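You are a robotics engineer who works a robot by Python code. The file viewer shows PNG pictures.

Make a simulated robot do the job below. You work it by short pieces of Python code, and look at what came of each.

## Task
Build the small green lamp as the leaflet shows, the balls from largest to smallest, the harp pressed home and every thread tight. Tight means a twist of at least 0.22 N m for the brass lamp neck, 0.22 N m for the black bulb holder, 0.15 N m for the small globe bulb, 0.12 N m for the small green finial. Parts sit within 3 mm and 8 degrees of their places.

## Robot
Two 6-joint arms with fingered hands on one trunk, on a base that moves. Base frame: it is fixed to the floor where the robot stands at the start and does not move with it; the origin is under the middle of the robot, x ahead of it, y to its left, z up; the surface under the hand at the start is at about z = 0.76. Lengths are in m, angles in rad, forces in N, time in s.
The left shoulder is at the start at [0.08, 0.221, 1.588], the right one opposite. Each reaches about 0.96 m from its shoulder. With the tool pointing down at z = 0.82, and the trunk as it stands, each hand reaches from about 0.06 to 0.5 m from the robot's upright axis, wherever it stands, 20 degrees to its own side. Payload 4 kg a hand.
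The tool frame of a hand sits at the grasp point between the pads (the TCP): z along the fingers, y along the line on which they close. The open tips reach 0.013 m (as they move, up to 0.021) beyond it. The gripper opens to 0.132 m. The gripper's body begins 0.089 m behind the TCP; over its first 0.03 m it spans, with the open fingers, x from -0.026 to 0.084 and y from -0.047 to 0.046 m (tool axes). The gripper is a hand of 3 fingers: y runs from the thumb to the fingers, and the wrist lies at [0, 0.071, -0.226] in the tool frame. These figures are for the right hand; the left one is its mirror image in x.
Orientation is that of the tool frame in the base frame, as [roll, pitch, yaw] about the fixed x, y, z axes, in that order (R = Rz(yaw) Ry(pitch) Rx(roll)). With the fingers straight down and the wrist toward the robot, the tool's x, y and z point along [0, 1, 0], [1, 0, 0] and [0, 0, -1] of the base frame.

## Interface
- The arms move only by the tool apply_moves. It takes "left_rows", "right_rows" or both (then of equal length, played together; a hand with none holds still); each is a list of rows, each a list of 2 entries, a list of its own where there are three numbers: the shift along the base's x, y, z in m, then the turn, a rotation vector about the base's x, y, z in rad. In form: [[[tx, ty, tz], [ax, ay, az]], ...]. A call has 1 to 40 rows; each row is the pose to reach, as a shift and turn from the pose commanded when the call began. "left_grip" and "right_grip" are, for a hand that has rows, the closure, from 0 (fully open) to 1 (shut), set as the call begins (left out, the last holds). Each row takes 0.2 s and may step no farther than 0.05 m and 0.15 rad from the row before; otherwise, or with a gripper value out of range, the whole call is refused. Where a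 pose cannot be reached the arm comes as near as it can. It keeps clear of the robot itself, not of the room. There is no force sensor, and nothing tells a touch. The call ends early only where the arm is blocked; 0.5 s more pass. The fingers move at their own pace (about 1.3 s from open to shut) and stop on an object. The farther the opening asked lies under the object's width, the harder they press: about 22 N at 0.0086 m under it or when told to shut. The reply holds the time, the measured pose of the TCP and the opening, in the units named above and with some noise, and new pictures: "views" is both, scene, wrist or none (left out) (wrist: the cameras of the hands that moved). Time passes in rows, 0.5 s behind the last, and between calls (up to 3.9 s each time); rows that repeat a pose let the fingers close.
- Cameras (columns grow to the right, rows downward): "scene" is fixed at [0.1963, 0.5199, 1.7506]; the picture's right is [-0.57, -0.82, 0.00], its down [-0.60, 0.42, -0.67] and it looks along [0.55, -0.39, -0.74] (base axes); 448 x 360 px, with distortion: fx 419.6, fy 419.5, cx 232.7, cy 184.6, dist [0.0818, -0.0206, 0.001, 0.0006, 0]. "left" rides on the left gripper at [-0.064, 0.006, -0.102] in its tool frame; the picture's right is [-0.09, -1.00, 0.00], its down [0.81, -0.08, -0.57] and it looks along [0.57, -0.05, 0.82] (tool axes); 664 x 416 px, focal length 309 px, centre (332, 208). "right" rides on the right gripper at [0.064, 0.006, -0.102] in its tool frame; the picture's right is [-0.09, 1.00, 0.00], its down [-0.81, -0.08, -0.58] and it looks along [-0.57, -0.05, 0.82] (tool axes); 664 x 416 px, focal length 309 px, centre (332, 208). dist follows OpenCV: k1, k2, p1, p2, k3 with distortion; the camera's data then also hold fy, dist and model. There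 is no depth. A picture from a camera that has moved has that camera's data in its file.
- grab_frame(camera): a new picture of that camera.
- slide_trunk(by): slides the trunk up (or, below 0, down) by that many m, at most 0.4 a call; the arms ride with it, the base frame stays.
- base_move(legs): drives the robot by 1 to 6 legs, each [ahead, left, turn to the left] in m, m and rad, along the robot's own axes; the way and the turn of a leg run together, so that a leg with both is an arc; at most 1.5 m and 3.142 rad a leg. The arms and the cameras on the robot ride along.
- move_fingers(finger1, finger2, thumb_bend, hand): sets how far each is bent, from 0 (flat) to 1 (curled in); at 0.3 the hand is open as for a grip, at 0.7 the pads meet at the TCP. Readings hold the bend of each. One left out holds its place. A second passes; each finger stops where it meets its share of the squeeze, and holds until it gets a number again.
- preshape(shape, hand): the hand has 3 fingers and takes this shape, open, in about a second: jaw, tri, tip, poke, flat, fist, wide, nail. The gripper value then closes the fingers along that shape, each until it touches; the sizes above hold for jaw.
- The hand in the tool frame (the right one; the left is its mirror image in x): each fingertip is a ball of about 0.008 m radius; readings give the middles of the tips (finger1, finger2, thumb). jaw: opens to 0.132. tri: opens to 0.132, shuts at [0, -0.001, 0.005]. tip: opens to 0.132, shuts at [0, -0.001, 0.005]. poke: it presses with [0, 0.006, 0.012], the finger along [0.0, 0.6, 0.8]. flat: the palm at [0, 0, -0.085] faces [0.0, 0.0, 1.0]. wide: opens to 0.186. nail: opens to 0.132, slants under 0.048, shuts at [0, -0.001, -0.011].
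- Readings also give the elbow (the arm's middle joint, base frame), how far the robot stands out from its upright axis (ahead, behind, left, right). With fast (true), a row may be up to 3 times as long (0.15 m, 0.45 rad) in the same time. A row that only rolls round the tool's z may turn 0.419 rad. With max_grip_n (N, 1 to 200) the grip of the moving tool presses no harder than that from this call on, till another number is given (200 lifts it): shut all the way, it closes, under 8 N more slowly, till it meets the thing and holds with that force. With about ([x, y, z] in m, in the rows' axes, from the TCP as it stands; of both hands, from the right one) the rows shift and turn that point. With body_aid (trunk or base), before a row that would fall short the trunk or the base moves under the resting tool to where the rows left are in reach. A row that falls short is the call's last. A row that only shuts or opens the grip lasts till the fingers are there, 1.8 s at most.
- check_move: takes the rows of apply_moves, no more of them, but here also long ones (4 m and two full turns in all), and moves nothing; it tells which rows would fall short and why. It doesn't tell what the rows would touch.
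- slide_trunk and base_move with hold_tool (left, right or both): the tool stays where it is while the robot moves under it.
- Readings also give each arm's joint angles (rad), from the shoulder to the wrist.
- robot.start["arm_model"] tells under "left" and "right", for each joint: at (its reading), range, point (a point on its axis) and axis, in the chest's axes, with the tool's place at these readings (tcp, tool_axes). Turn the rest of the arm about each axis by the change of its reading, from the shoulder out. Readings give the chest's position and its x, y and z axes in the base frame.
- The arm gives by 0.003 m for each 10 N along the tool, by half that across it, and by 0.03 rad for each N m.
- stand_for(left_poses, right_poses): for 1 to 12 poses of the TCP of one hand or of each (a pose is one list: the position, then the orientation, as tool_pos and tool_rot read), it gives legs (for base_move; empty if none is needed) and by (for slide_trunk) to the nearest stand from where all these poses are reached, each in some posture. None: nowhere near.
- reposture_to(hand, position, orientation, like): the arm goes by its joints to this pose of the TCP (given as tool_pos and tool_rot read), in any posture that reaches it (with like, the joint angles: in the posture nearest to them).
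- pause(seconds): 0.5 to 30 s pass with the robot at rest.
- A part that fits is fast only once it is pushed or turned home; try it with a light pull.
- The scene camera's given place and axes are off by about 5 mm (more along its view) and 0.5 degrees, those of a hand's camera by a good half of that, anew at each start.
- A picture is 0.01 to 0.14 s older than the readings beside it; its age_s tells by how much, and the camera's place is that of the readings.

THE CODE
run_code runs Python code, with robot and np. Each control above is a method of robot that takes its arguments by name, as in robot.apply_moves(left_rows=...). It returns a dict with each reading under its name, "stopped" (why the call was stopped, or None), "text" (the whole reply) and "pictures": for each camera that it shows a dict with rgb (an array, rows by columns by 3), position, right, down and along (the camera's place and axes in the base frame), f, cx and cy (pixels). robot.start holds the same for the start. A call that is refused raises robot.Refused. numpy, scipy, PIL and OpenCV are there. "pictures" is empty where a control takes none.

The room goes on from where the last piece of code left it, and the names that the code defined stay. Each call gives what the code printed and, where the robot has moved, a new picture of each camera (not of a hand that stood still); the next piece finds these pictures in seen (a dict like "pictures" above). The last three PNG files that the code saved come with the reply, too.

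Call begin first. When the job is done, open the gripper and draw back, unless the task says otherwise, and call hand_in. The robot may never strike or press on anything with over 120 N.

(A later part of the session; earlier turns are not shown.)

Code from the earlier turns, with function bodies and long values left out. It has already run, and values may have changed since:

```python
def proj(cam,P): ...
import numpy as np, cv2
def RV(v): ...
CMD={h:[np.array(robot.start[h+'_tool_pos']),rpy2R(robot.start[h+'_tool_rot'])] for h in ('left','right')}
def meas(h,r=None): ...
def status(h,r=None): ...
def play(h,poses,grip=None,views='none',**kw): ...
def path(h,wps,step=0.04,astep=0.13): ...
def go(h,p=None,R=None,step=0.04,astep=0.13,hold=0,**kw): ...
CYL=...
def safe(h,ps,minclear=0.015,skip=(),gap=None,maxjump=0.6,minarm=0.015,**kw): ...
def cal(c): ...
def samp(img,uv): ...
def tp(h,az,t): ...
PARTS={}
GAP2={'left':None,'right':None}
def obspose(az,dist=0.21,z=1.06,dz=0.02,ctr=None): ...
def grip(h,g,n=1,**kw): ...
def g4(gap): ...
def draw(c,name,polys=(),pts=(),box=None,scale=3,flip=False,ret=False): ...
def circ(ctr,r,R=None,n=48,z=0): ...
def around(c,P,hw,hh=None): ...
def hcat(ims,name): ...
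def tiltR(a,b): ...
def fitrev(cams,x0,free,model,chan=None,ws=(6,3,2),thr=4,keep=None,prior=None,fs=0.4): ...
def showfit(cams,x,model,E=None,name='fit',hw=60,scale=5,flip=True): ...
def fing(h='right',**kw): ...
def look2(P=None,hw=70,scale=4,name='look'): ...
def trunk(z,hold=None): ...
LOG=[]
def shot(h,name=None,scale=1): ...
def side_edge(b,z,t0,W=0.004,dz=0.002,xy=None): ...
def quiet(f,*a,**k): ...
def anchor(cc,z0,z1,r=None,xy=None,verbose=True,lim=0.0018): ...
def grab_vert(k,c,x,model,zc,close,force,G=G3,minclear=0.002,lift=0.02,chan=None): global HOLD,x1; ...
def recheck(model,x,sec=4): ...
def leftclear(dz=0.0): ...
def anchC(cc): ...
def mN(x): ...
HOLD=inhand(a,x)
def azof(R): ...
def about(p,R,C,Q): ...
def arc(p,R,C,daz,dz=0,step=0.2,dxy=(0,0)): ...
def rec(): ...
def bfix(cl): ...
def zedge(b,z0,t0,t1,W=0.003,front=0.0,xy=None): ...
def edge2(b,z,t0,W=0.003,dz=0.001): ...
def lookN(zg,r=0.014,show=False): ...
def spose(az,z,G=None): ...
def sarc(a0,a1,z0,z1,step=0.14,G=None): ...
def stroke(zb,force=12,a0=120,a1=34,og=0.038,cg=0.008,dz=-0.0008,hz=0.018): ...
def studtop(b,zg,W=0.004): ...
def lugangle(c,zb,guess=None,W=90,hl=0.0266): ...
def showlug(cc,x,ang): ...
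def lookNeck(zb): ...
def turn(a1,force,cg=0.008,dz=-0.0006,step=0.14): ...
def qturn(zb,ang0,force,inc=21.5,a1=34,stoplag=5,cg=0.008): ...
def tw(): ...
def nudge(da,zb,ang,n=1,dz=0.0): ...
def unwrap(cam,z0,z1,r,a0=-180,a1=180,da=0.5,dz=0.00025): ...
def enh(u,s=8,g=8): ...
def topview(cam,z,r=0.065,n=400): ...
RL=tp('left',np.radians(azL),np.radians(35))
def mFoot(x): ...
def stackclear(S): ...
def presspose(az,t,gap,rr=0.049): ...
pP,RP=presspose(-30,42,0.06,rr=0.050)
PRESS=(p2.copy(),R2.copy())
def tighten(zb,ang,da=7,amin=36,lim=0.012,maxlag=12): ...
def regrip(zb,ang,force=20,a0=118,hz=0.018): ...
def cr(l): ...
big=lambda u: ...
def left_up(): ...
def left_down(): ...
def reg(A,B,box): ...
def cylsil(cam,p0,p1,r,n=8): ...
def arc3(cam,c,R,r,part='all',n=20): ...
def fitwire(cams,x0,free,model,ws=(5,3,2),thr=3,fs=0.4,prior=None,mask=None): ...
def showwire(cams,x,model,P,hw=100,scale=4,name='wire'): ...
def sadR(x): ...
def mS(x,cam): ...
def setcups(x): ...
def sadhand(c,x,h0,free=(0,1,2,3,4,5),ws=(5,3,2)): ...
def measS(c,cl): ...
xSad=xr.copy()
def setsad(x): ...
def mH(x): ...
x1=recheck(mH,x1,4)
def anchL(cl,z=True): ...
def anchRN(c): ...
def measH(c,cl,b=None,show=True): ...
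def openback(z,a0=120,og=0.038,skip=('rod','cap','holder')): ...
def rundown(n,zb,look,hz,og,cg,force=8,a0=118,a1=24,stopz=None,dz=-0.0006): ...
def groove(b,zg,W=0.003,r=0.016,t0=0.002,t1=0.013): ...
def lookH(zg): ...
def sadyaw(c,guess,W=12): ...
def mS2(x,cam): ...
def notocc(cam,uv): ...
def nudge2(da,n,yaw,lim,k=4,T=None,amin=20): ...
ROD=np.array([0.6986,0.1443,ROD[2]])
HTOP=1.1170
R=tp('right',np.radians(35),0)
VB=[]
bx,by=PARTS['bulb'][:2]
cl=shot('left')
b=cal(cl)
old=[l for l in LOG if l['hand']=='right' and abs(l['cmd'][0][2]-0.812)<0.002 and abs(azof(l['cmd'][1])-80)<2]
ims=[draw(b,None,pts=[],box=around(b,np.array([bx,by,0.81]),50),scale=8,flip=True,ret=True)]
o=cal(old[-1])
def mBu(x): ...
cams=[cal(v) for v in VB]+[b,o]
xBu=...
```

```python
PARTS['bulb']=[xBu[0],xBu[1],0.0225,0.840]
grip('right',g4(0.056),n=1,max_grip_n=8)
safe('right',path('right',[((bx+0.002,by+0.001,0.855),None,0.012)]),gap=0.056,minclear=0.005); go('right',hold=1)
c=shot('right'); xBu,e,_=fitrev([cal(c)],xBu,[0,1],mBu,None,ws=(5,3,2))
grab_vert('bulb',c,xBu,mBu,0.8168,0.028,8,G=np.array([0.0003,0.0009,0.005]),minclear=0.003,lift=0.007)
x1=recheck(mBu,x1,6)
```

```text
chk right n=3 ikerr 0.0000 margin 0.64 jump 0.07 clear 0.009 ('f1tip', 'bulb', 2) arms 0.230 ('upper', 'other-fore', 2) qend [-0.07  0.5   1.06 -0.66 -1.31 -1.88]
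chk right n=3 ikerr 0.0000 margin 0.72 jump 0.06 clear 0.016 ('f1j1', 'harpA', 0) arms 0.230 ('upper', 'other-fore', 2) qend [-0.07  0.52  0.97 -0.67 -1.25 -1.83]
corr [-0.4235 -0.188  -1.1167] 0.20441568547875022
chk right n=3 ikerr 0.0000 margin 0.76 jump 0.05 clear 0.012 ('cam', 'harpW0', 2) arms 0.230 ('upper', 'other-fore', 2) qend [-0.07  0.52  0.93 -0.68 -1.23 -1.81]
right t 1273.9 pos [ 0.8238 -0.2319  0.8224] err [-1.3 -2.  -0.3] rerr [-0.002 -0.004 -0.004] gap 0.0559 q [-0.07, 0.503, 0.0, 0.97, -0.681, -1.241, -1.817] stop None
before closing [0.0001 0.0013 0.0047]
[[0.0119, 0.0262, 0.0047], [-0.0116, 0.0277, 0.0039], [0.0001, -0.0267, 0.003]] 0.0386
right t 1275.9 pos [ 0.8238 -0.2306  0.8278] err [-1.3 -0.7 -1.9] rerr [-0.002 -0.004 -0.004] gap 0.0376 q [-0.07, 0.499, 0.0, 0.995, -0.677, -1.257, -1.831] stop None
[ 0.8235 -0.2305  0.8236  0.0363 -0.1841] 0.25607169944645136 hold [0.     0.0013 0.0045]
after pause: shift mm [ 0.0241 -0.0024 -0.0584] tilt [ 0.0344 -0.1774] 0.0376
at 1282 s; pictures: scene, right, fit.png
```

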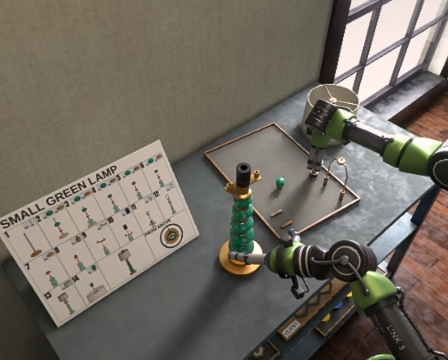

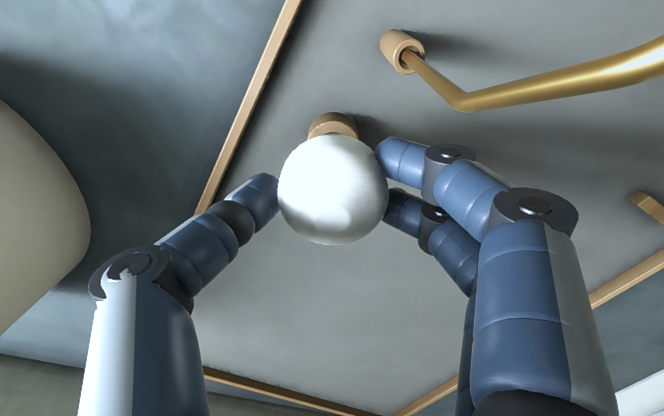

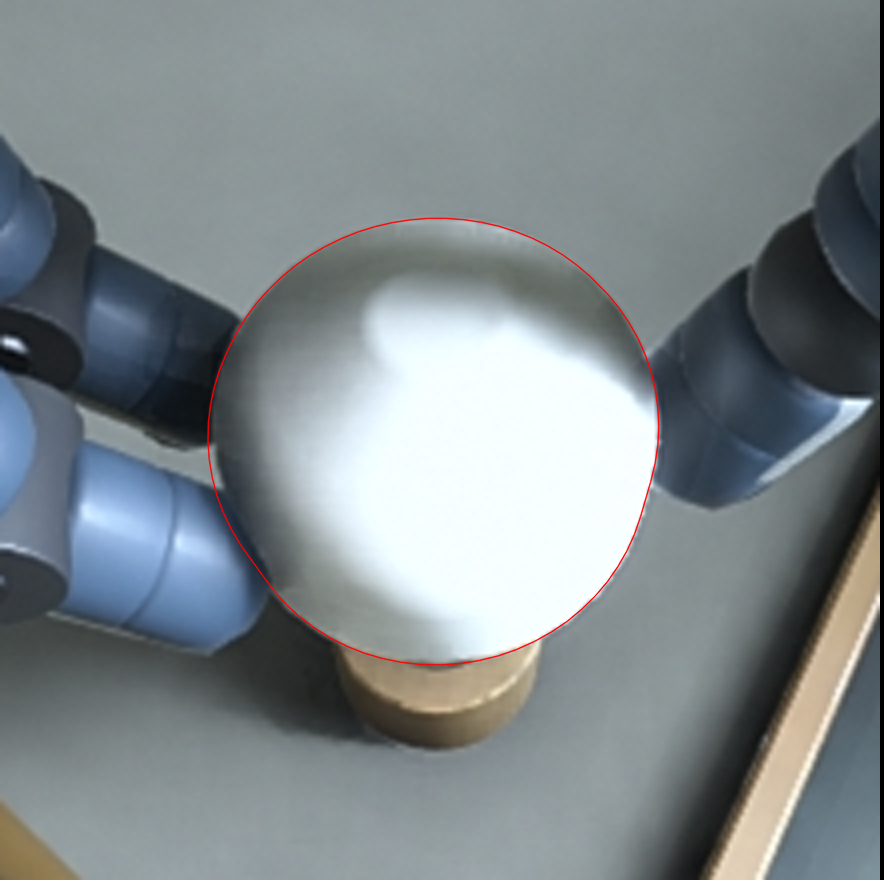

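```python
p0=CMD['right'][0]; HOLD=(HOLD[0],None)
safe('right',path('right',[((p0[0],p0[1],0.86),None,0.006),((p0[0]+0.005,p0[1]+0.003,0.90),None,0.015),((0.83,-0.16,0.96),None,0.025),((0.82,-0.05,1.02),tp('right',np.radians(70),0),0.03)]),gap=0.04,minclear=0.005)
trunk(1.586); status('left'); status('right')
Rr=tp('right',np.radians(88),0); pr=np.array([ROD[0],ROD[1],HTOP+0.051+0.012])-Rr@HOLD[0]
safe('right',path('right',[((0.77,0.04,pr[2]+0.012),Rr,0.03),(pr+[0,0,0.008],Rr,0.025),(pr,Rr,0.01)]),gap=0.04,minclear=0.008); go('right',hold=1); status('right')
c,cl=look2(np.array([ROD[0],ROD[1],1.15]),hw=75,scale=5)
```

```text
chk right n=18 ikerr 0.0000 margin 0.42 jump 0.09 clear 0.016 ('f1j1', 'harpA', 2) arms 0.167 ('upper', 'other-fore', 17) qend [-0.33  0.61  1.36 -0.49 -1.47 -2.4 ]
trunk [0.1365, -0.0778, 1.5852] None
left t 1288.6 pos [0.5922 0.16   1.12  ] err [0. 0. 0.] rerr [0. 0. 0.] gap 0.1313 q [-0.304, -0.414, 0.0, 2.192, -0.869, -1.045, -1.141] stop None
right t 1288.6 pos [ 0.8196 -0.0518  1.1747] err [0. 0. 0.] rerr [0. 0. 0.] gap 0.0376 q [-0.335, 0.595, 0.0, 1.393, -0.496, -1.478, -2.405] stop None
chk right n=11 ikerr 0.0000 margin 0.44 jump 0.04 clear 0.053 ('f2nailtip', 'holder', 10) arms 0.053 ('fore', 'other-fore', 10) qend [-0.7   0.64  1.35 -0.52 -1.5  -2.36]
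right t 1292.7 pos [0.6994 0.1452 1.1844] err [-0.5  0.9 -0.1] rerr [ 0.     0.004 -0.004] gap 0.0376 q [-0.707, 0.63, 0.0, 1.367, -0.52, -1.513, -2.358] stop None
at 1293 s; pictures: scene, right, left, look.png
```

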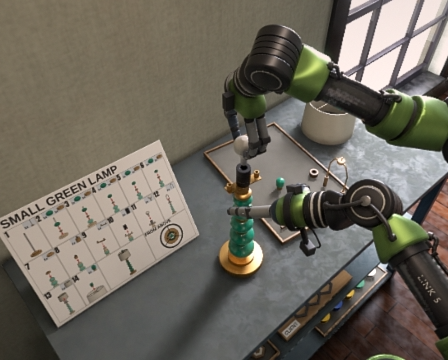

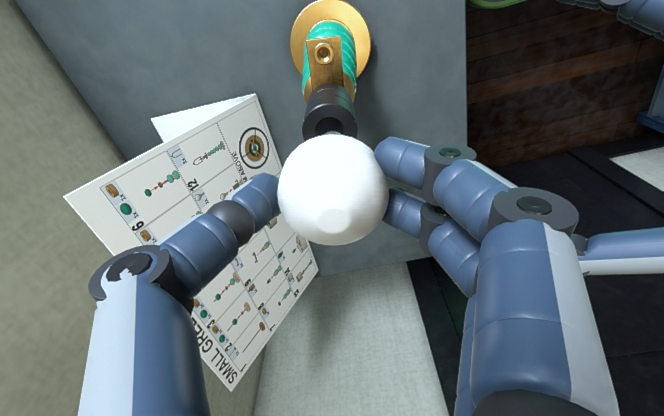

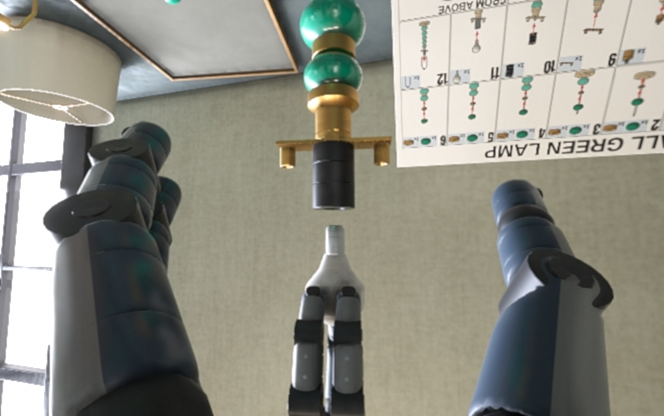

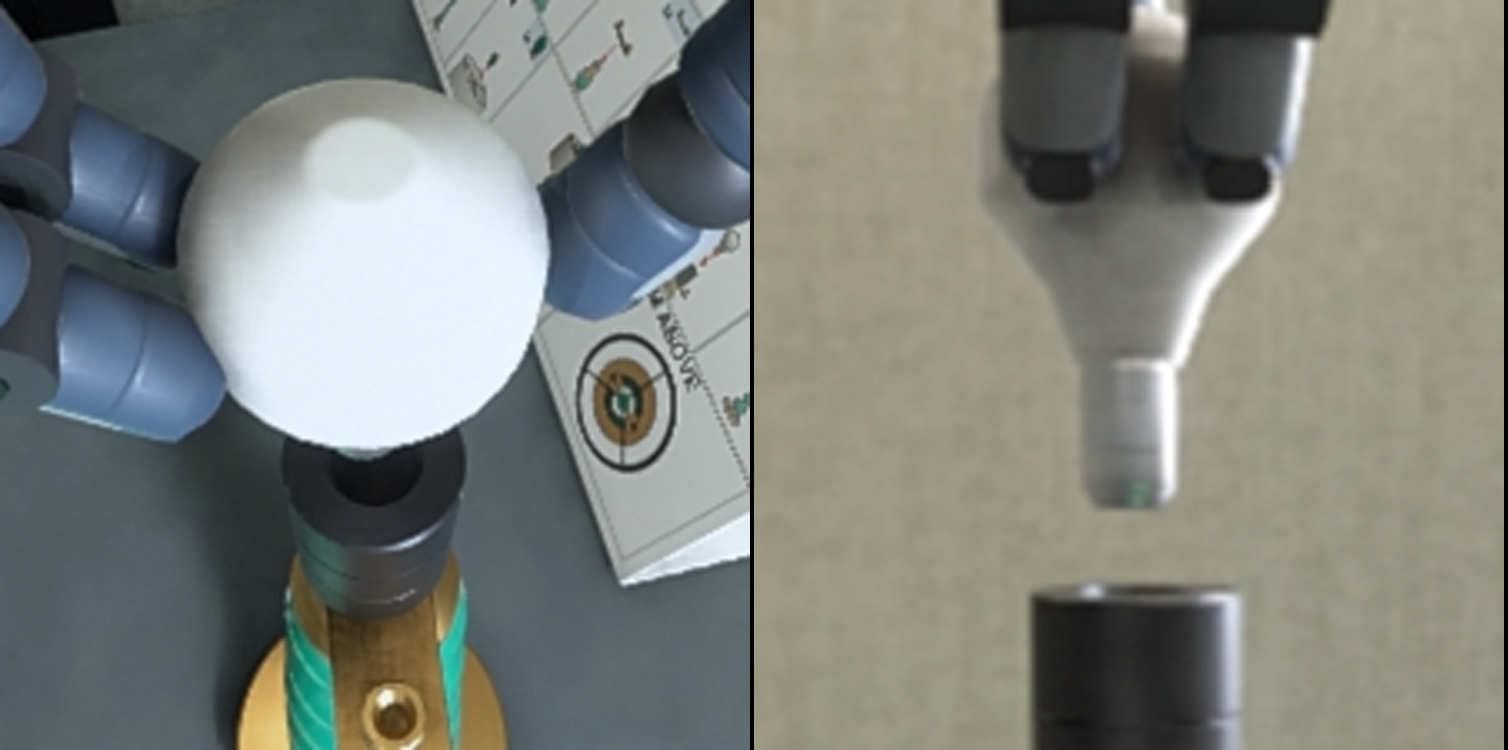

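```python
def anchLH(cl):
    b=cal(cl); b=anchor(b,1.046,1.056,r=0.014,lim=0.003,verbose=False)
    e=side_edge(b,1.105,-0.016,W=0.003,dz=0.004); v=ROD[:2]-b['position'][:2]; v/=np.linalg.norm(v); s=np.array([v[1],-v[0],0])
    b['position']=b['position']-s*(e+0.016); z=zedge(b,HTOP,-0.01,0.01,W=0.004,front=-0.016); b['position'][2]-=z-HTOP; print('  left anchor',e+0.016,z-HTOP); return b
B0=anchLH(cl)
def outer(b,z,r,side,W=0.004,dz=0.001):
    "outermost departure from the background"
    ts,pf=edge2(b,z,side*r,W=W,dz=dz)
    if side>0: ts,pf=ts[::-1],pf[::-1]
    d=np.linalg.norm(pf-pf[:8].mean(0),axis=1); i=np.argmax(d>max(9,0.0)); j=i+np.argmax(d[i:i+12]); k=i-6+np.argmax(d[max(i-6,0):j+1]>0.5*d[j]); return float(ts[k])
def bulbL(cl,zt):
    b=bfix(cl); zt=zedge(b,zt,-0.003,0.003,W=0.004,front=0.0)
    rows=[(0.005,0.007),(0.010,0.007),(0.018,0.007),(0.030,0.011),(0.040,0.018)]; E=np.array([[outer(b,zt+h,r,sd) for sd in (-1,1)] for h,r in rows]); m=E.mean(1)
    k=np.polyfit([h for h,r in rows],m,1); print('  tip z %.1f'%((zt-HTOP)*1000),'mid',np.round(m*1000,1),'r',np.round((E[:,1]-E[:,0])*500,1),'slope %.3f tip %.1f'%(k[0],k[1]*1000)); return zt,k,b
BL=[]; zt,k,b=bulbL(cl,HTOP+0.012); BL.append((88,k,c))
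for az in (36,116):
    p,R=CMD['right']; safe('right',arc(p,R,p+R@HOLD[0],az-azof(R),step=0.14),gap=0.04,minclear=0.005); go('right',hold=1)
    cl=shot('left'); c=shot('right'); zt,k,b=bulbL(cl,zt); BL.append((az,k,c))
w=ROD[:2]-B0['position'][:2]; w/=np.linalg.norm(w); sL=np.array([w[1],-w[0],0])
A_=np.array([(tp('right',np.radians(az),0).T@sL)[:2] for az,k,_ in BL]); ax,res_,_,_=np.linalg.lstsq(A_,np.array([k[0] for _,k,_ in BL]),rcond=None); print('axis lean in tool x,y',ax,A_@ax)
```

```text
left anchor 9.999999999998205e-05 -0.000500000000000389
  tip z 12.7 mid [-1.1 -1.   0.4 -0.8 -0.1] r [ 7.1  7.3  8.8 11.2 18.4] slope 0.021 tip -0.9
chk right n=7 ikerr 0.0000 margin 0.09 jump 0.12 clear 0.053 ('f2nailtip', 'holder', 6) arms 0.048 ('fore', 'other-fore', 2) qend [-0.72  0.82  1.   -0.73 -1.92 -1.56]
  tip z 12.8 mid [-0.3 -0.2  0.8 -0.1  0.3] r [ 6.9  7.1  8.2 11.1 18.6] slope 0.012 tip -0.1
chk right n=10 ikerr 0.0000 margin 0.16 jump 0.14 clear 0.053 ('f2nailtip', 'holder', 0) arms 0.048 ('fore', 'other-fore', 2) qend [-0.65  0.58  1.44 -0.22 -1.36 -2.83]
  tip z 12.6 mid [-0.7 -0.7  0.4 -0.5 -1.8] r [ 7.2  7.2  8.6 11.2 20. ] slope -0.026 tip -0.1
axis lean in tool x,y [ 0.0042 -0.0253] [ 0.0016  0.0212 -0.0106]
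at 1298 s; pictures: scene, right
```

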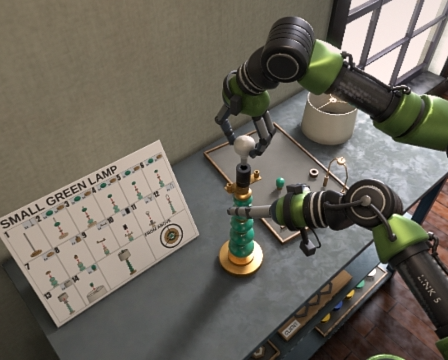

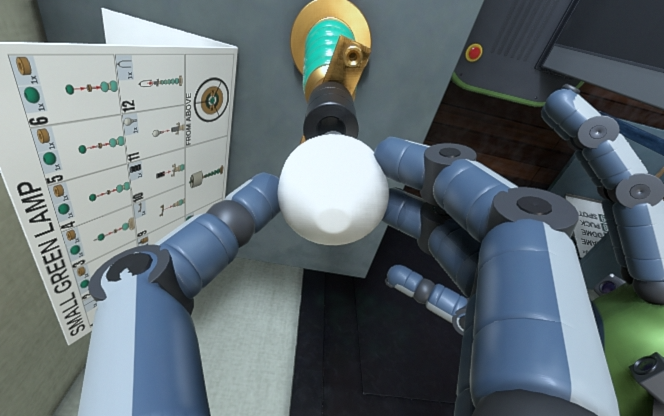

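```python
p,R=CMD['right']; safe('right',arc(p,R,p+R@HOLD[0],88-azof(R),step=0.14),gap=0.04,minclear=0.005)
p,R=CMD['right']; p,R=about(p,R,p+R@HOLD[0],RV([-0.014,0,0])); go('right',p+[0,0,-0.004],R,step=0.004,hold=1)
def bulbL(cl,zt):
    b=bfix(cl); zt=zedge(b,zt,-0.003,0.003,W=0.003,front=0.0)
    rows=[(0.005,0.007),(0.010,0.007),(0.030,0.011),(0.040,0.018)]; E=np.array([[outer(b,zt+h,r,sd) for sd in (-1,1)] for h,r in rows]); m=E.mean(1)
    k=np.polyfit([h for h,r in rows],m,1); print('  tip z %.1f'%((zt-HTOP)*1000),'mid',np.round(m*1000,1),'slope %.3f tip %.1f'%(k[0],k[1]*1000)); return zt,k,b
def measBu(c,cl,zt):
    zt,k,b=bulbL(cl,zt); a=anchor(cal(c),1.098,1.108,r=0.016,lim=0.003); p_,R_=a['tool']; x=xBu.copy(); x[:3]=p_+R_@HOLD[0]; x[3:5]=0
    x,e,_=fitrev([a],x,[0,1,2],mBu,None,ws=(4,3,2)); w=ROD[:2]-a['position'][:2]; w/=np.linalg.norm(w); sR=np.array([w[1],-w[0]])
    off=np.linalg.solve([sR,sL[:2]],[(x[:2]-ROD[:2])@sR,k[1]]); print('  globe',np.round((x[:2]-ROD[:2])*1000,1),'tip offset',np.round(off*1000,1)); return np.array([*off,zt-HTOP]),a,b,x
c=shot('right'); cl=shot('left'); off,a,b,x=measBu(c,cl,HTOP+0.0085)
go('right',CMD['right'][0]+[-off[0],-off[1],0.003-off[2]],step=0.003,hold=1); status('right')
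c=shot('right'); cl=shot('left'); off,a,b,x=measBu(c,cl,HTOP+0.0035); showfit([a,b],x,mBu,hw=90,scale=4.5)
```

```text
chk right n=4 ikerr 0.0000 margin 0.29 jump 0.12 clear 0.053 ('f2nailtip', 'holder', 3) arms 0.054 ('fore', 'other-fore', 3) qend [-0.7   0.64  1.34 -0.52 -1.5  -2.36]
  tip z 9.0 mid [0.5 0.4 0.3 0.4] slope -0.004 tip 0.5
  anchor right shift 0.25 width 32.90
  globe [-0.5  0.8] tip offset [-0.7 -0.4]
right t 1301.3 pos [0.6995 0.143  1.1742] err [-1.1 -1.8 -0.3] rerr [-0.001 -0.001 -0.   ] gap 0.0376 q [-0.71, 0.627, 0.0, 1.339, -0.532, -1.494, -2.351] stop None
  tip z 2.9 mid [ 0.   0.1 -0.2  0.2] slope 0.002 tip 0.0
  anchor right shift 0.30 width 32.60
  globe [-0.9 -0.7] tip offset [-0.8  0.1]
at 1301 s; pictures: scene, right, fit.png
```

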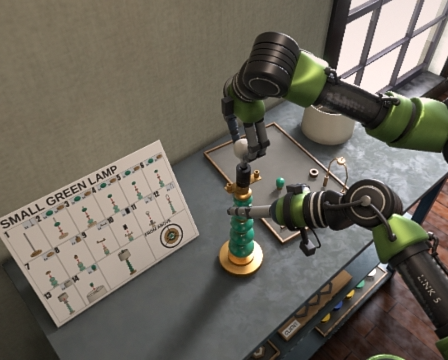

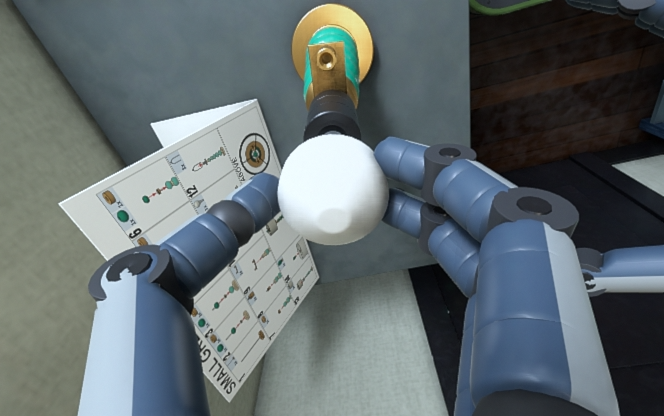

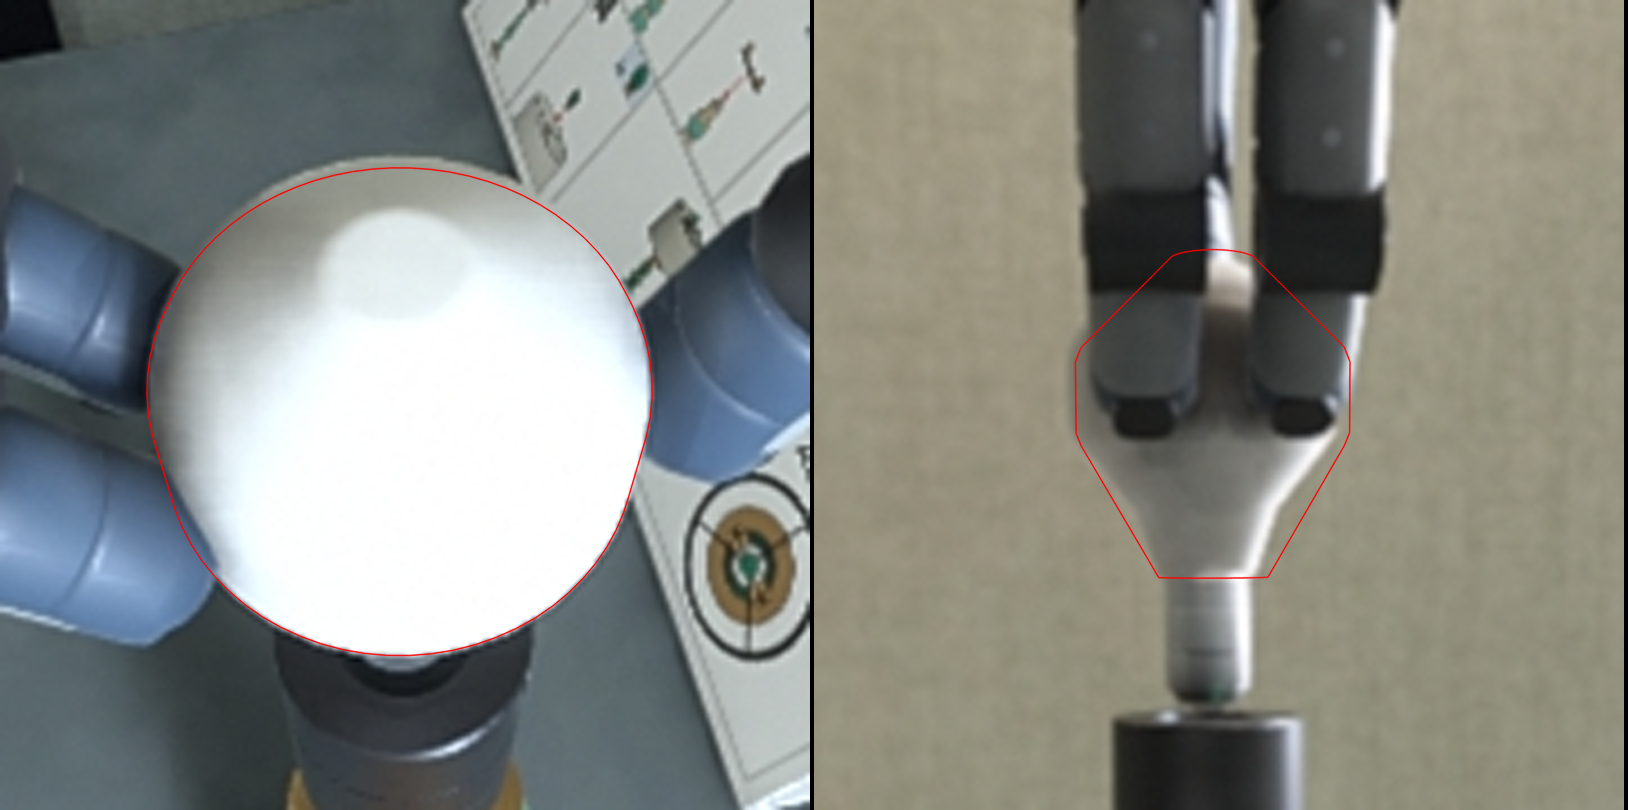

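```python
def conez(b,zg):
    out=[]
    for t in (-0.0155,0.0155):
        xy=ROD[:2]+sL[:2]*t; zz=np.arange(zg-0.005,zg+0.004,0.00005); P=np.array([[*xy,z] for z in zz]); im=b['rgb'].astype(float); v=[]
        for dt in np.linspace(-0.001,0.001,5):
            uv=proj(b,P+np.array([*(sL[:2]*dt*np.sign(t)),dt*1.2])); v.append(np.stack([samp(im[...,k],uv) for k in range(3)],1))
        pf=np.mean(v,0); d=np.linalg.norm(pf-pf[:12].mean(0),axis=1); i=np.argmax(d>10); j=i+np.argmax(d[i:i+40]); out.append(zz[max(i-20,0)+np.argmax(d[max(i-20,0):j+1]>0.5*d[j])])
    return float(np.mean(out)),out
zt=HTOP+off[2]; zc_,o_=conez(b,zt+0.036); DC=zc_-zt; print(DC,o_)
def lookBu(zg):
    cl=shot('left'); b=bfix(cl); z,o_=conez(b,zg+DC); z-=DC; hd=side_edge(b,1.105,-0.016,W=0.003,dz=0.004)
    print('az %.0f tip %.2f'%(azof(CMD['right'][1]),(z-HTOP)*1000),'asym %.1f holder %.1f'%((o_[1]-o_[0])*1000,hd*1000),'lag',np.round((meas('right')[0]-CMD['right'][0])*1000,1)); return z,b
go('right',CMD['right'][0]+[0.0004,0,0])
for i in range(13):
    z0=zt; go('right',CMD['right'][0]+[0,0,-0.002],step=0.002,hold=1); zt,b=lookBu(zt-0.0012)
    if z0-zt<0.0006 and meas('right')[0][2]-CMD['right'][0][2]>0.0012: break
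c,cl=look2(np.array([ROD[0],ROD[1],1.135]),hw=65,scale=5)
```

```text
0.03645000000001164 [np.float64(1.1561500000000111), np.float64(1.156550000000012)]
az 88 tip 1.08 asym 1.1 holder -16.0 lag [-0.8  0.9  0.7]
az 88 tip -2.07 asym 2.7 holder -16.0 lag [-0.9  1.2 -0.5]
az 88 tip -2.70 asym 1.4 holder -16.0 lag [-1.   0.6  0.1]
az 88 tip -4.62 asym 1.4 holder -16.0 lag [ 0.5 -0.3 -0.7]
az 88 tip -6.67 asym 1.2 holder -16.0 lag [-0.7  0.9  0.2]
az 88 tip -9.80 asym 2.9 holder -16.4 lag [-0.7  0.7  0.2]
az 88 tip -9.82 asym 2.9 holder -16.5 lag [-0.5  0.8  1.7]
at 1305 s; pictures: scene, right, look.png
```

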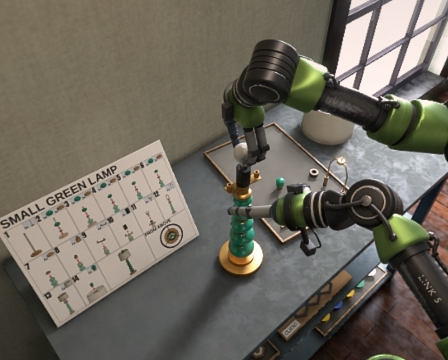

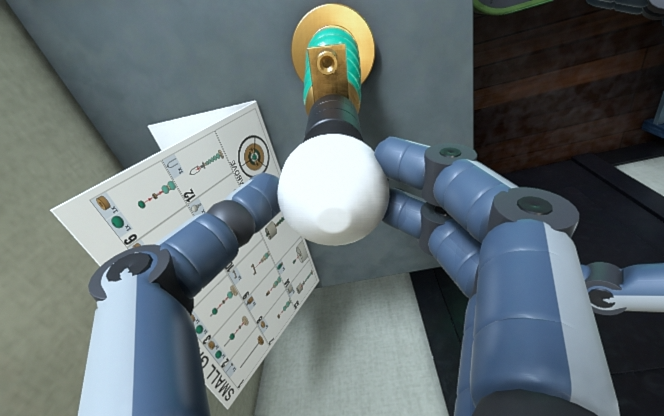

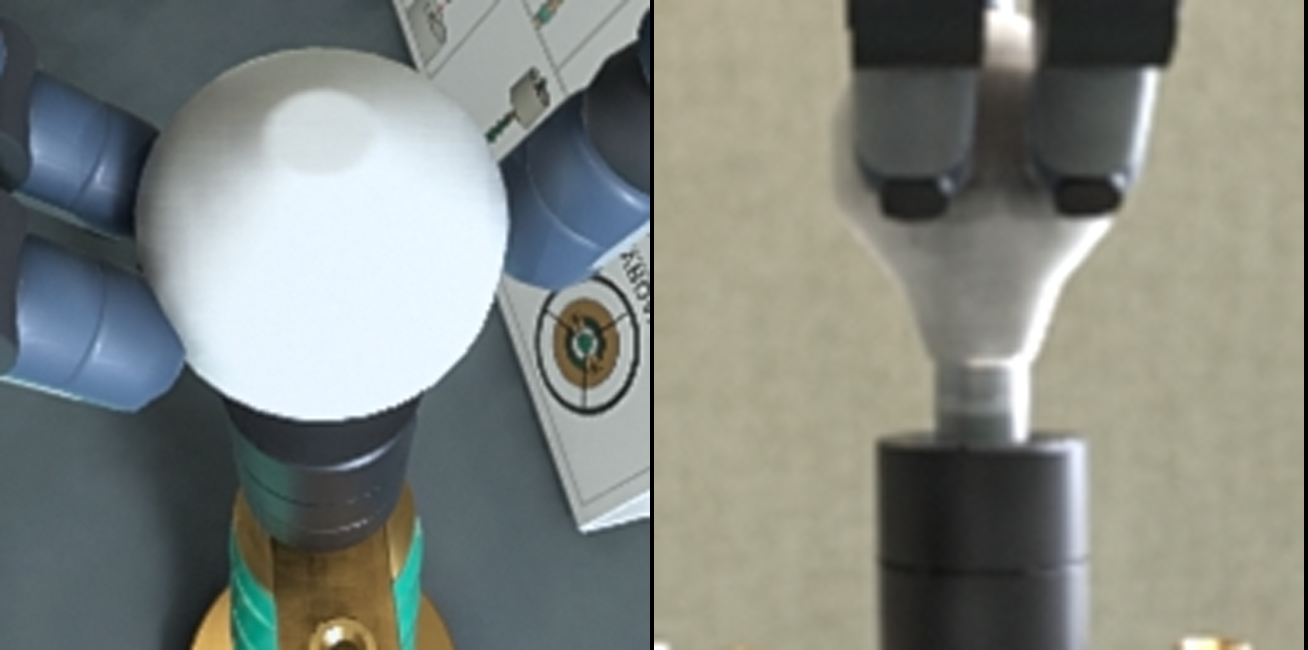

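```python
p,R=CMD['right']; C=p+R@HOLD[0]; print((C[:2]-ROD[:2])*1000, C[2]-HTOP)
go('right',p+[0,-0.0005,-0.001],step=0.002); p,R=CMD['right']; C=p+R@HOLD[0]
safe('right',arc(p,R,C,-55,step=0.12,dz=-0.0005),gap=0.04,minclear=0.001); zt,b=lookBu(zt); print(tw())
AXC=ROD[:2]+[0.0008,0.0]; GS=np.array([0.0002,0.0011,0]); HZ=[]; YAW=88.0
def rundown2(n,z,look,hz,og,cg,force=5,a0=116,a1=32,parts=3,dz=-0.0008,pitchstep=0.0005,skip=()):
    global YAW
    for i in range(n):
        openback(z+hz,a0,og,skip=skip); z,b=look(z-pitchstep); HZ.append(z)
        grip('right',g4(cg),n=1,max_grip_n=force); out=[]
        for j in range(parts):
            a=azof(CMD['right'][1]); zz=CMD['right'][0][2]; play('right',sarc(a,a-(a0-a1)/parts,zz,zz+dz/parts,step=0.13))
            c=shot('right'); x,er,cc=sadyaw(c,YAW,W=0)
            if er>0.45 or abs(np.degrees(x[3])-YAW)>2: x,er,cc=sadyaw(c,YAW-9,W=12)
            y=np.degrees(x[3]); out.append('%.1f/%.4f'%(y,tw()[2]))
            if YAW-y>3 or tw()[2]>0.011: print('     ',out,'SEATED?'); YAW=y; return z,True
        print('     ',out)
    return z,False
zt,hit=rundown2(3,zt+0.0005,lookBu,0.0555,0.054,0.028)
```

```text
[1.0745 0.4056] 0.039000000000000146
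chk right n=8 ikerr 0.0000 margin 0.12 jump 0.11 clear 0.028 ('f2nailtip', 'holder', 7) arms 0.044 ('fore', 'other-fore', 2) qend [-0.72  0.85  0.88 -0.7  -1.88 -1.47]
az 33 tip -9.65 asym 0.4 holder -16.4 lag [-1.3  1.2  2.3]
[ 0.0034 -0.0014 -0.0004]
az 116 tip -10.60 asym 2.0 holder -16.1 lag [-0.7  1.   0.3]
      ['87.9/0.0017', '88.3/0.0034', '88.2/-0.0019']
az 116 tip -9.90 asym -0.6 holder -16.1 lag [-1.1  1.1  0.4]
      ['87.9/-0.0003', '88.3/-0.0046', '88.4/-0.0029']
az 116 tip -10.57 asym -0.6 holder -16.2 lag [-0.2  1.3 -0.9]
      ['88.0/0.0007', '88.3/0.0024', '88.3/0.0021']
at 1335 s; pictures: scene, right
```

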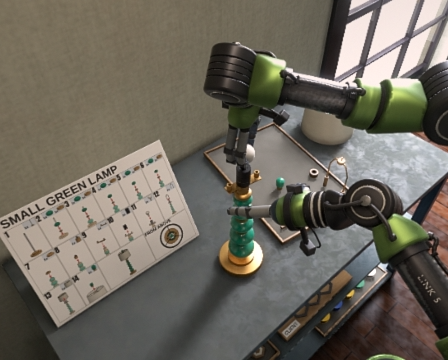

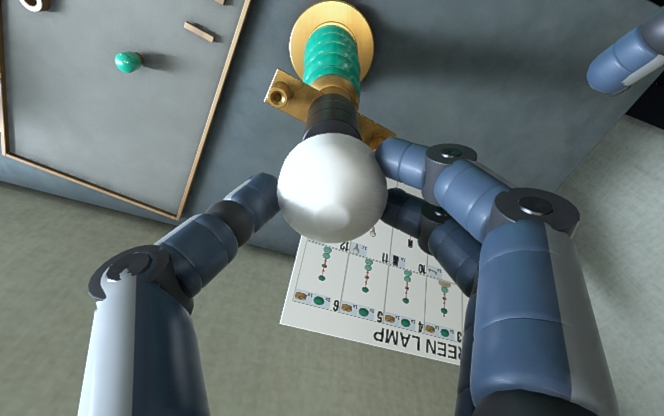

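```python
def lookBu(zg):
    cl=shot('left'); b=bfix(cl); z,o_=conez(b,zg+DC); z=o_[1]-DC
    print('az %.0f tip %.2f'%(azof(CMD['right'][1]),(z-HTOP)*1000)); return z,b
zt=HTOP-0.0109
zt,hit=rundown2(9,zt,lookBu,0.0555,0.054,0.028,pitchstep=0.0006)
c,cl=look2(np.array([ROD[0],ROD[1],1.135]),hw=65,scale=5)
```

```text
az 116 tip -11.60
      ['87.9/0.0027', '88.3/-0.0006', '88.5/0.0001']
az 116 tip -12.15
      ['88.0/0.0007', '88.3/-0.0046', '88.3/-0.0029']
az 116 tip -13.00
      ['88.1/0.0007', '88.4/0.0014', '88.4/0.0031']
az 116 tip -13.30
      ['87.9/-0.0043', '87.5/0.0004', '88.4/0.0001']
az 116 tip -13.95
      ['88.0/0.0017', '87.9/-0.0016', '88.5/-0.0009']
az 116 tip -14.65
      ['88.1/-0.0003', '87.8/0.0004', '88.3/0.0011']
az 116 tip -15.30
      ['88.1/0.0017', '87.8/0.0004', '88.4/-0.0039']
az 116 tip -15.95
      ['88.0/-0.0003', '87.9/-0.0036', '88.4/-0.0029']
az 116 tip -16.70
      ['87.8/-0.0053', '87.7/0.0004', '88.5/-0.0019']
at 1416 s; pictures: scene, right, look.png
```

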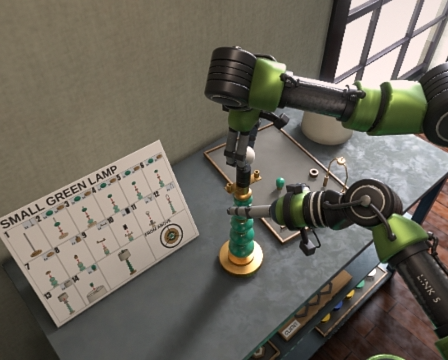

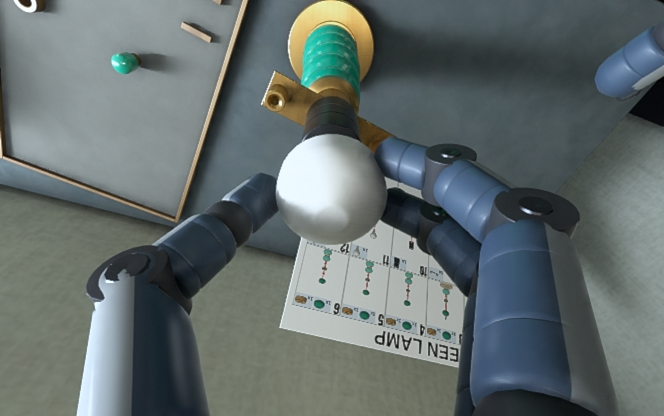

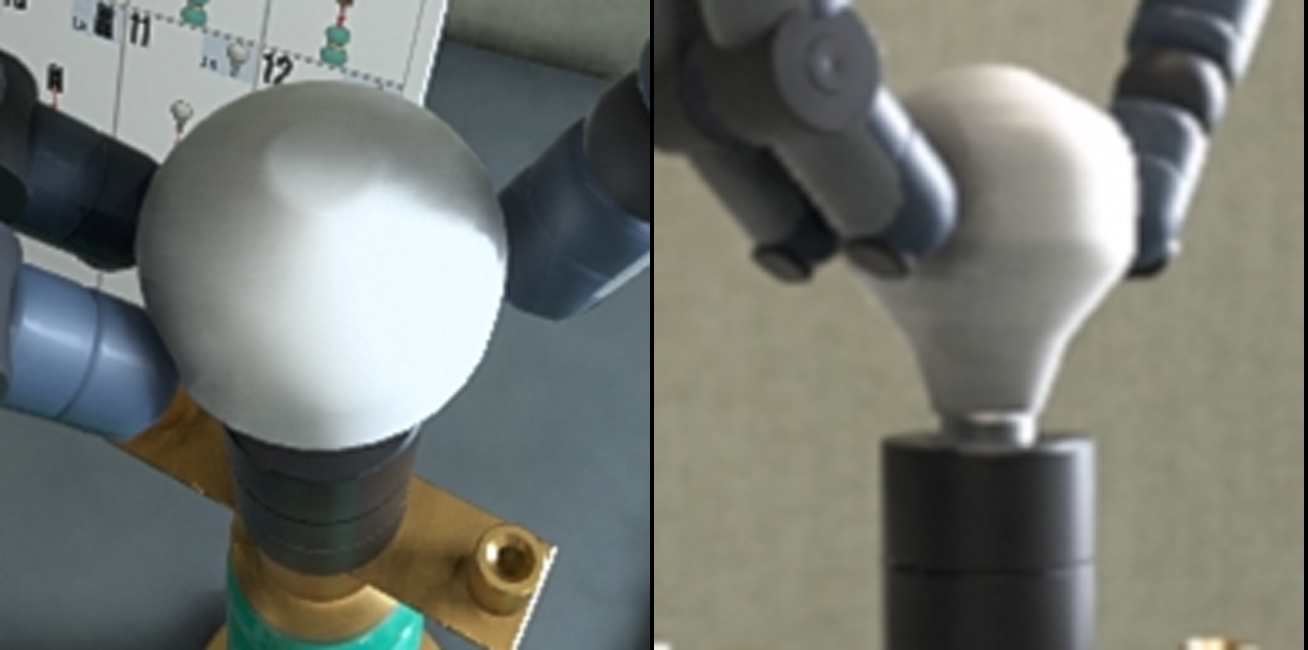

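```python
for i in range(8):
    z0=zt; zt,hit=rundown2(1,zt,lookBu,0.0555,0.054,0.028,pitchstep=0.0006,parts=4)
    if hit or (len(HZ)>2 and HZ[-3]-HZ[-1]<0.0006) or z0-zt<0.00015: break
c,cl=look2(np.array([ROD[0],ROD[1],1.135]),hw=65,scale=5)
```

```text
az 116 tip -17.40
      ['88.5/-0.0025', '87.9/-0.0020', '87.8/0.0006', '87.7/0.0001']
az 116 tip -17.45
      ['87.7/-0.0025', '87.7/0.0010', '87.0/0.0016', '86.9/0.0021']
at 1435 s; pictures: scene, look.png
```

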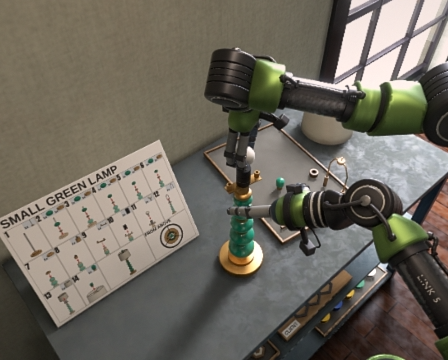

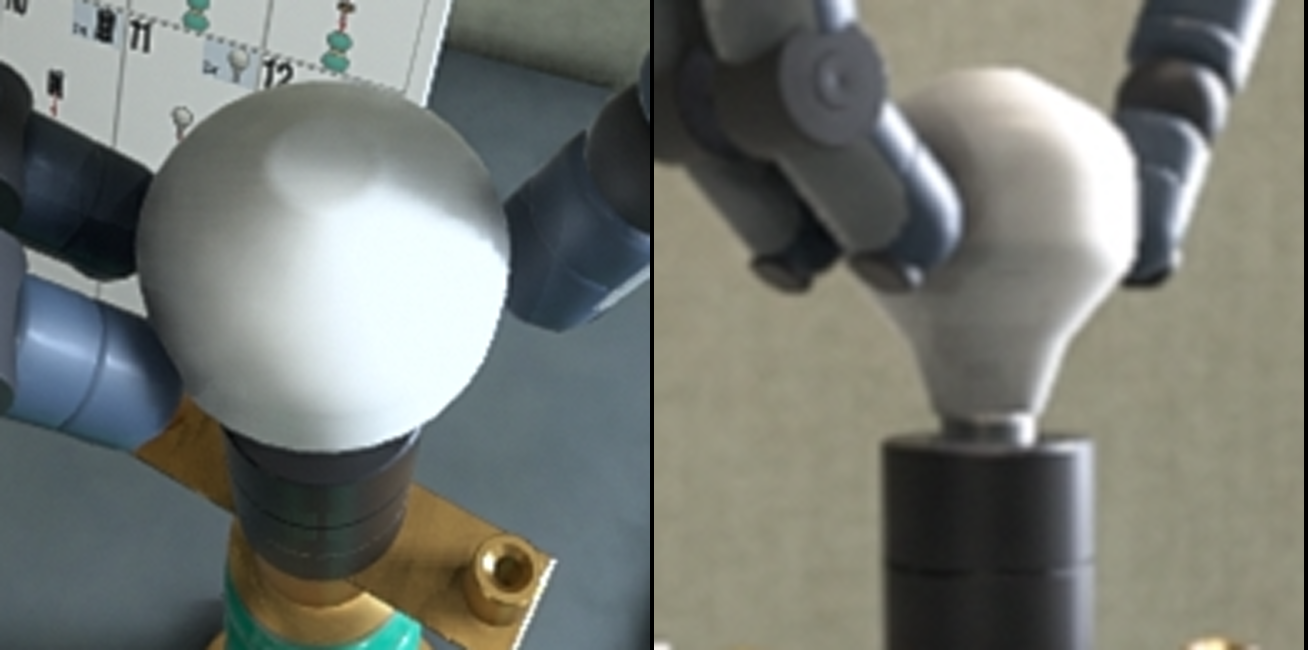

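```python
openback(zt+0.0555,116,0.054,skip=()); zt,b=lookBu(zt)
def hold_foot():
    grip('left',g4(0.06),n=1); quiet(fing,'left',finger2=0.30); GAP2['left']=0.13
    u=np.array([np.cos(np.radians(-30)),np.sin(np.radians(-30)),0]); d=np.array([ROD[0]-0.6985,ROD[1]-0.1451,0])
    ps=path('left',[(np.array([ROD[0],ROD[1],0.92])-u*0.105,RL,0.035),(pP+d+[0,0,0.025]-u*0.03,PRESS[1],0.025),(PRESS[0]+d+[0,0,0.014]-u*0.004,PRESS[1],0.01),(PRESS[0]+d+[0,0,0.006],PRESS[1],0.004),(PRESS[0]+d+[0,0,-0.0005],PRESS[1],0.002)])
    safe('left',ps,gap=0.06,minclear=0.002,skip=('lbase','stack','stack3','stack4','rod','cap','holder','neck')); go('left',hold=1); status('left')
hold_foot()
def zero(n,da=4):
    T0=[]
    for i in range(n):
        a=azof(CMD['right'][1]); z=CMD['right'][0][2]; play('right',sarc(a,a-da,z,z,step=0.05)); T0.append(tw()[2])
    print('zero',np.round(T0,4),round(np.mean(T0),4)); return np.array(T0)
Z0=zero(16)
openback(zt+0.0560,116,0.054,skip=()); grip('right',g4(0.028),n=1,max_grip_n=13)
T,YAW=nudge2(4,12,YAW,Z0.mean()+0.0085,k=4); print('net',(np.mean(T[-5:])-Z0.mean())/0.03)
```

```text
az 116 tip -17.45
chk left n=22 ikerr 0.0000 margin 0.47 jump 0.26 clear 0.012 ('f1nailtip', 'table', 21) arms 0.077 ('fore', 'other-fore', 0) qend [-0.02  0.22  0.6  -1.92 -0.19 -0.06]
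left t 1448.0 pos [0.6776 0.1658 0.7969] err [2.2 2.5 4.7] rerr [-0.005 -0.007  0.003] gap 0.0639 q [-0.017, 0.192, 0.0, 0.656, -1.789, -0.171, -0.197] stop None
zero [-0.0022 -0.0004  0.0004  0.0013  0.0031  0.0019  0.0007  0.0005  0.0003  0.0001 -0.      0.0018  0.0006  0.0014 -0.0018  0.    ] 0.0005
   az 112 twist 0.0028 saddle 86.6 (e0.23) fingers 25.2 25.4 -27.0 lag [ 0.4 -1.2 -1.9]
   az 108 twist 0.0066 saddle 85.7 (e0.24) fingers 25.2 25.4 -27.0 lag [ 0.2 -1.1 -1.7]
   az 104 twist 0.0075 saddle 86.5 (e0.24) fingers 25.2 25.4 -27.0 lag [ 0.3 -1.1 -1.9]
   az 100 twist 0.0063 saddle 85.8 (e0.18) fingers 25.2 25.4 -27.0 lag [ 0.3 -1.1 -1.9]
   az 96 twist 0.0061 saddle 85.0 (e0.21) fingers 25.2 25.4 -27.0 lag [ 0.1 -1.1 -1.8]
   az 92 twist 0.0079 saddle 84.1 (e0.19) fingers 25.2 25.4 -27.0 lag [ 0.1 -0.8 -1.8]
   az 88 twist 0.0097 saddle 83.6 (e0.22) fingers 25.2 25.4 -27.0 lag [ 0.1 -0.2 -1.6]
   az 84 twist 0.0125 saddle 82.8 (e0.21) fingers 25.2 25.4 -27.0 lag [ 0.3 -0.4 -1.5]
net 0.26661652255334894
at 1472 s; pictures: scene, right, left
```

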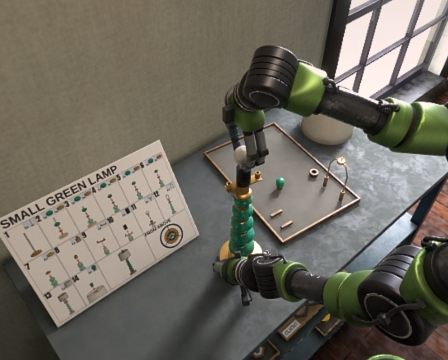

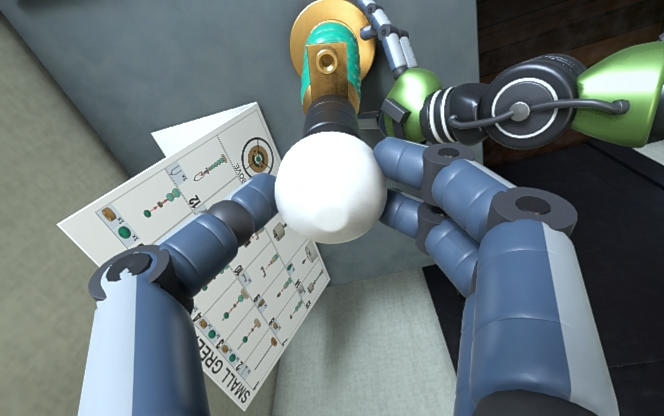

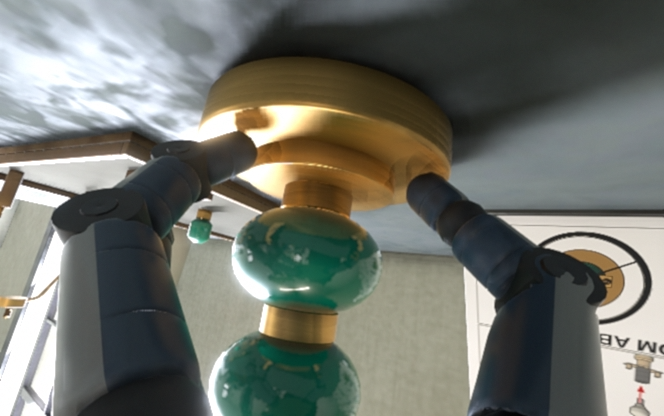

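```python
grip('right',g4(0.058),n=2)
safe('right',path('right',[(CMD['right'][0]+[0,0,0.05],None,0.015)]),gap=0.058,minclear=0.001)
BT=zt+0.0515+0.0225; CYL['bulbOn']=[ROD[0],ROD[1],0.0228,BT]; PARTS.pop('bulb',None); print('bulb top',BT)
OBS=list(obspose(-8,0.20,1.085)); left_up(); grip('left',0.0,n=1); GAP2['left']=None; status('left')
cl=shot('left'); b=anchLH(cl); c=shot('right'); x,er,cc=sadyaw(c,YAW,W=6); YAW=np.degrees(x[3]); print(YAW,er,(x[:2]-ROD[:2])*1000); xSad[3]=x[3]; xSad[:2]=ROD[:2]; setsad(xSad)
draw(b,'side',box=around(b,np.array([ROD[0],ROD[1],1.075]),80),scale=7,flip=True)
```

```text
chk right n=4 ikerr 0.0000 margin 0.44 jump 0.03 clear 0.040 ('f2nailtip', 'holder', 0) arms 0.140 ('fore', 'other-upper', 0) qend [-0.7   0.67  1.34 -0.55 -1.56 -2.32]
bulb top 1.1735500000001289
left t 1480.0 pos [0.6178 0.1587 1.087 ] err [-0.7  1.6 -0. ] rerr [-0.003 -0.002  0.006] gap 0.132 q [-0.302, -0.34, 0.0, 2.053, -0.894, -1.012, -1.086] stop None
  left anchor -1.734723475976807e-17 -0.001200000000000312
83.44847536297176 0.18450472567870496 [ 0.012 -0.178]
at 1480 s; pictures: scene, right, left, side.png
```

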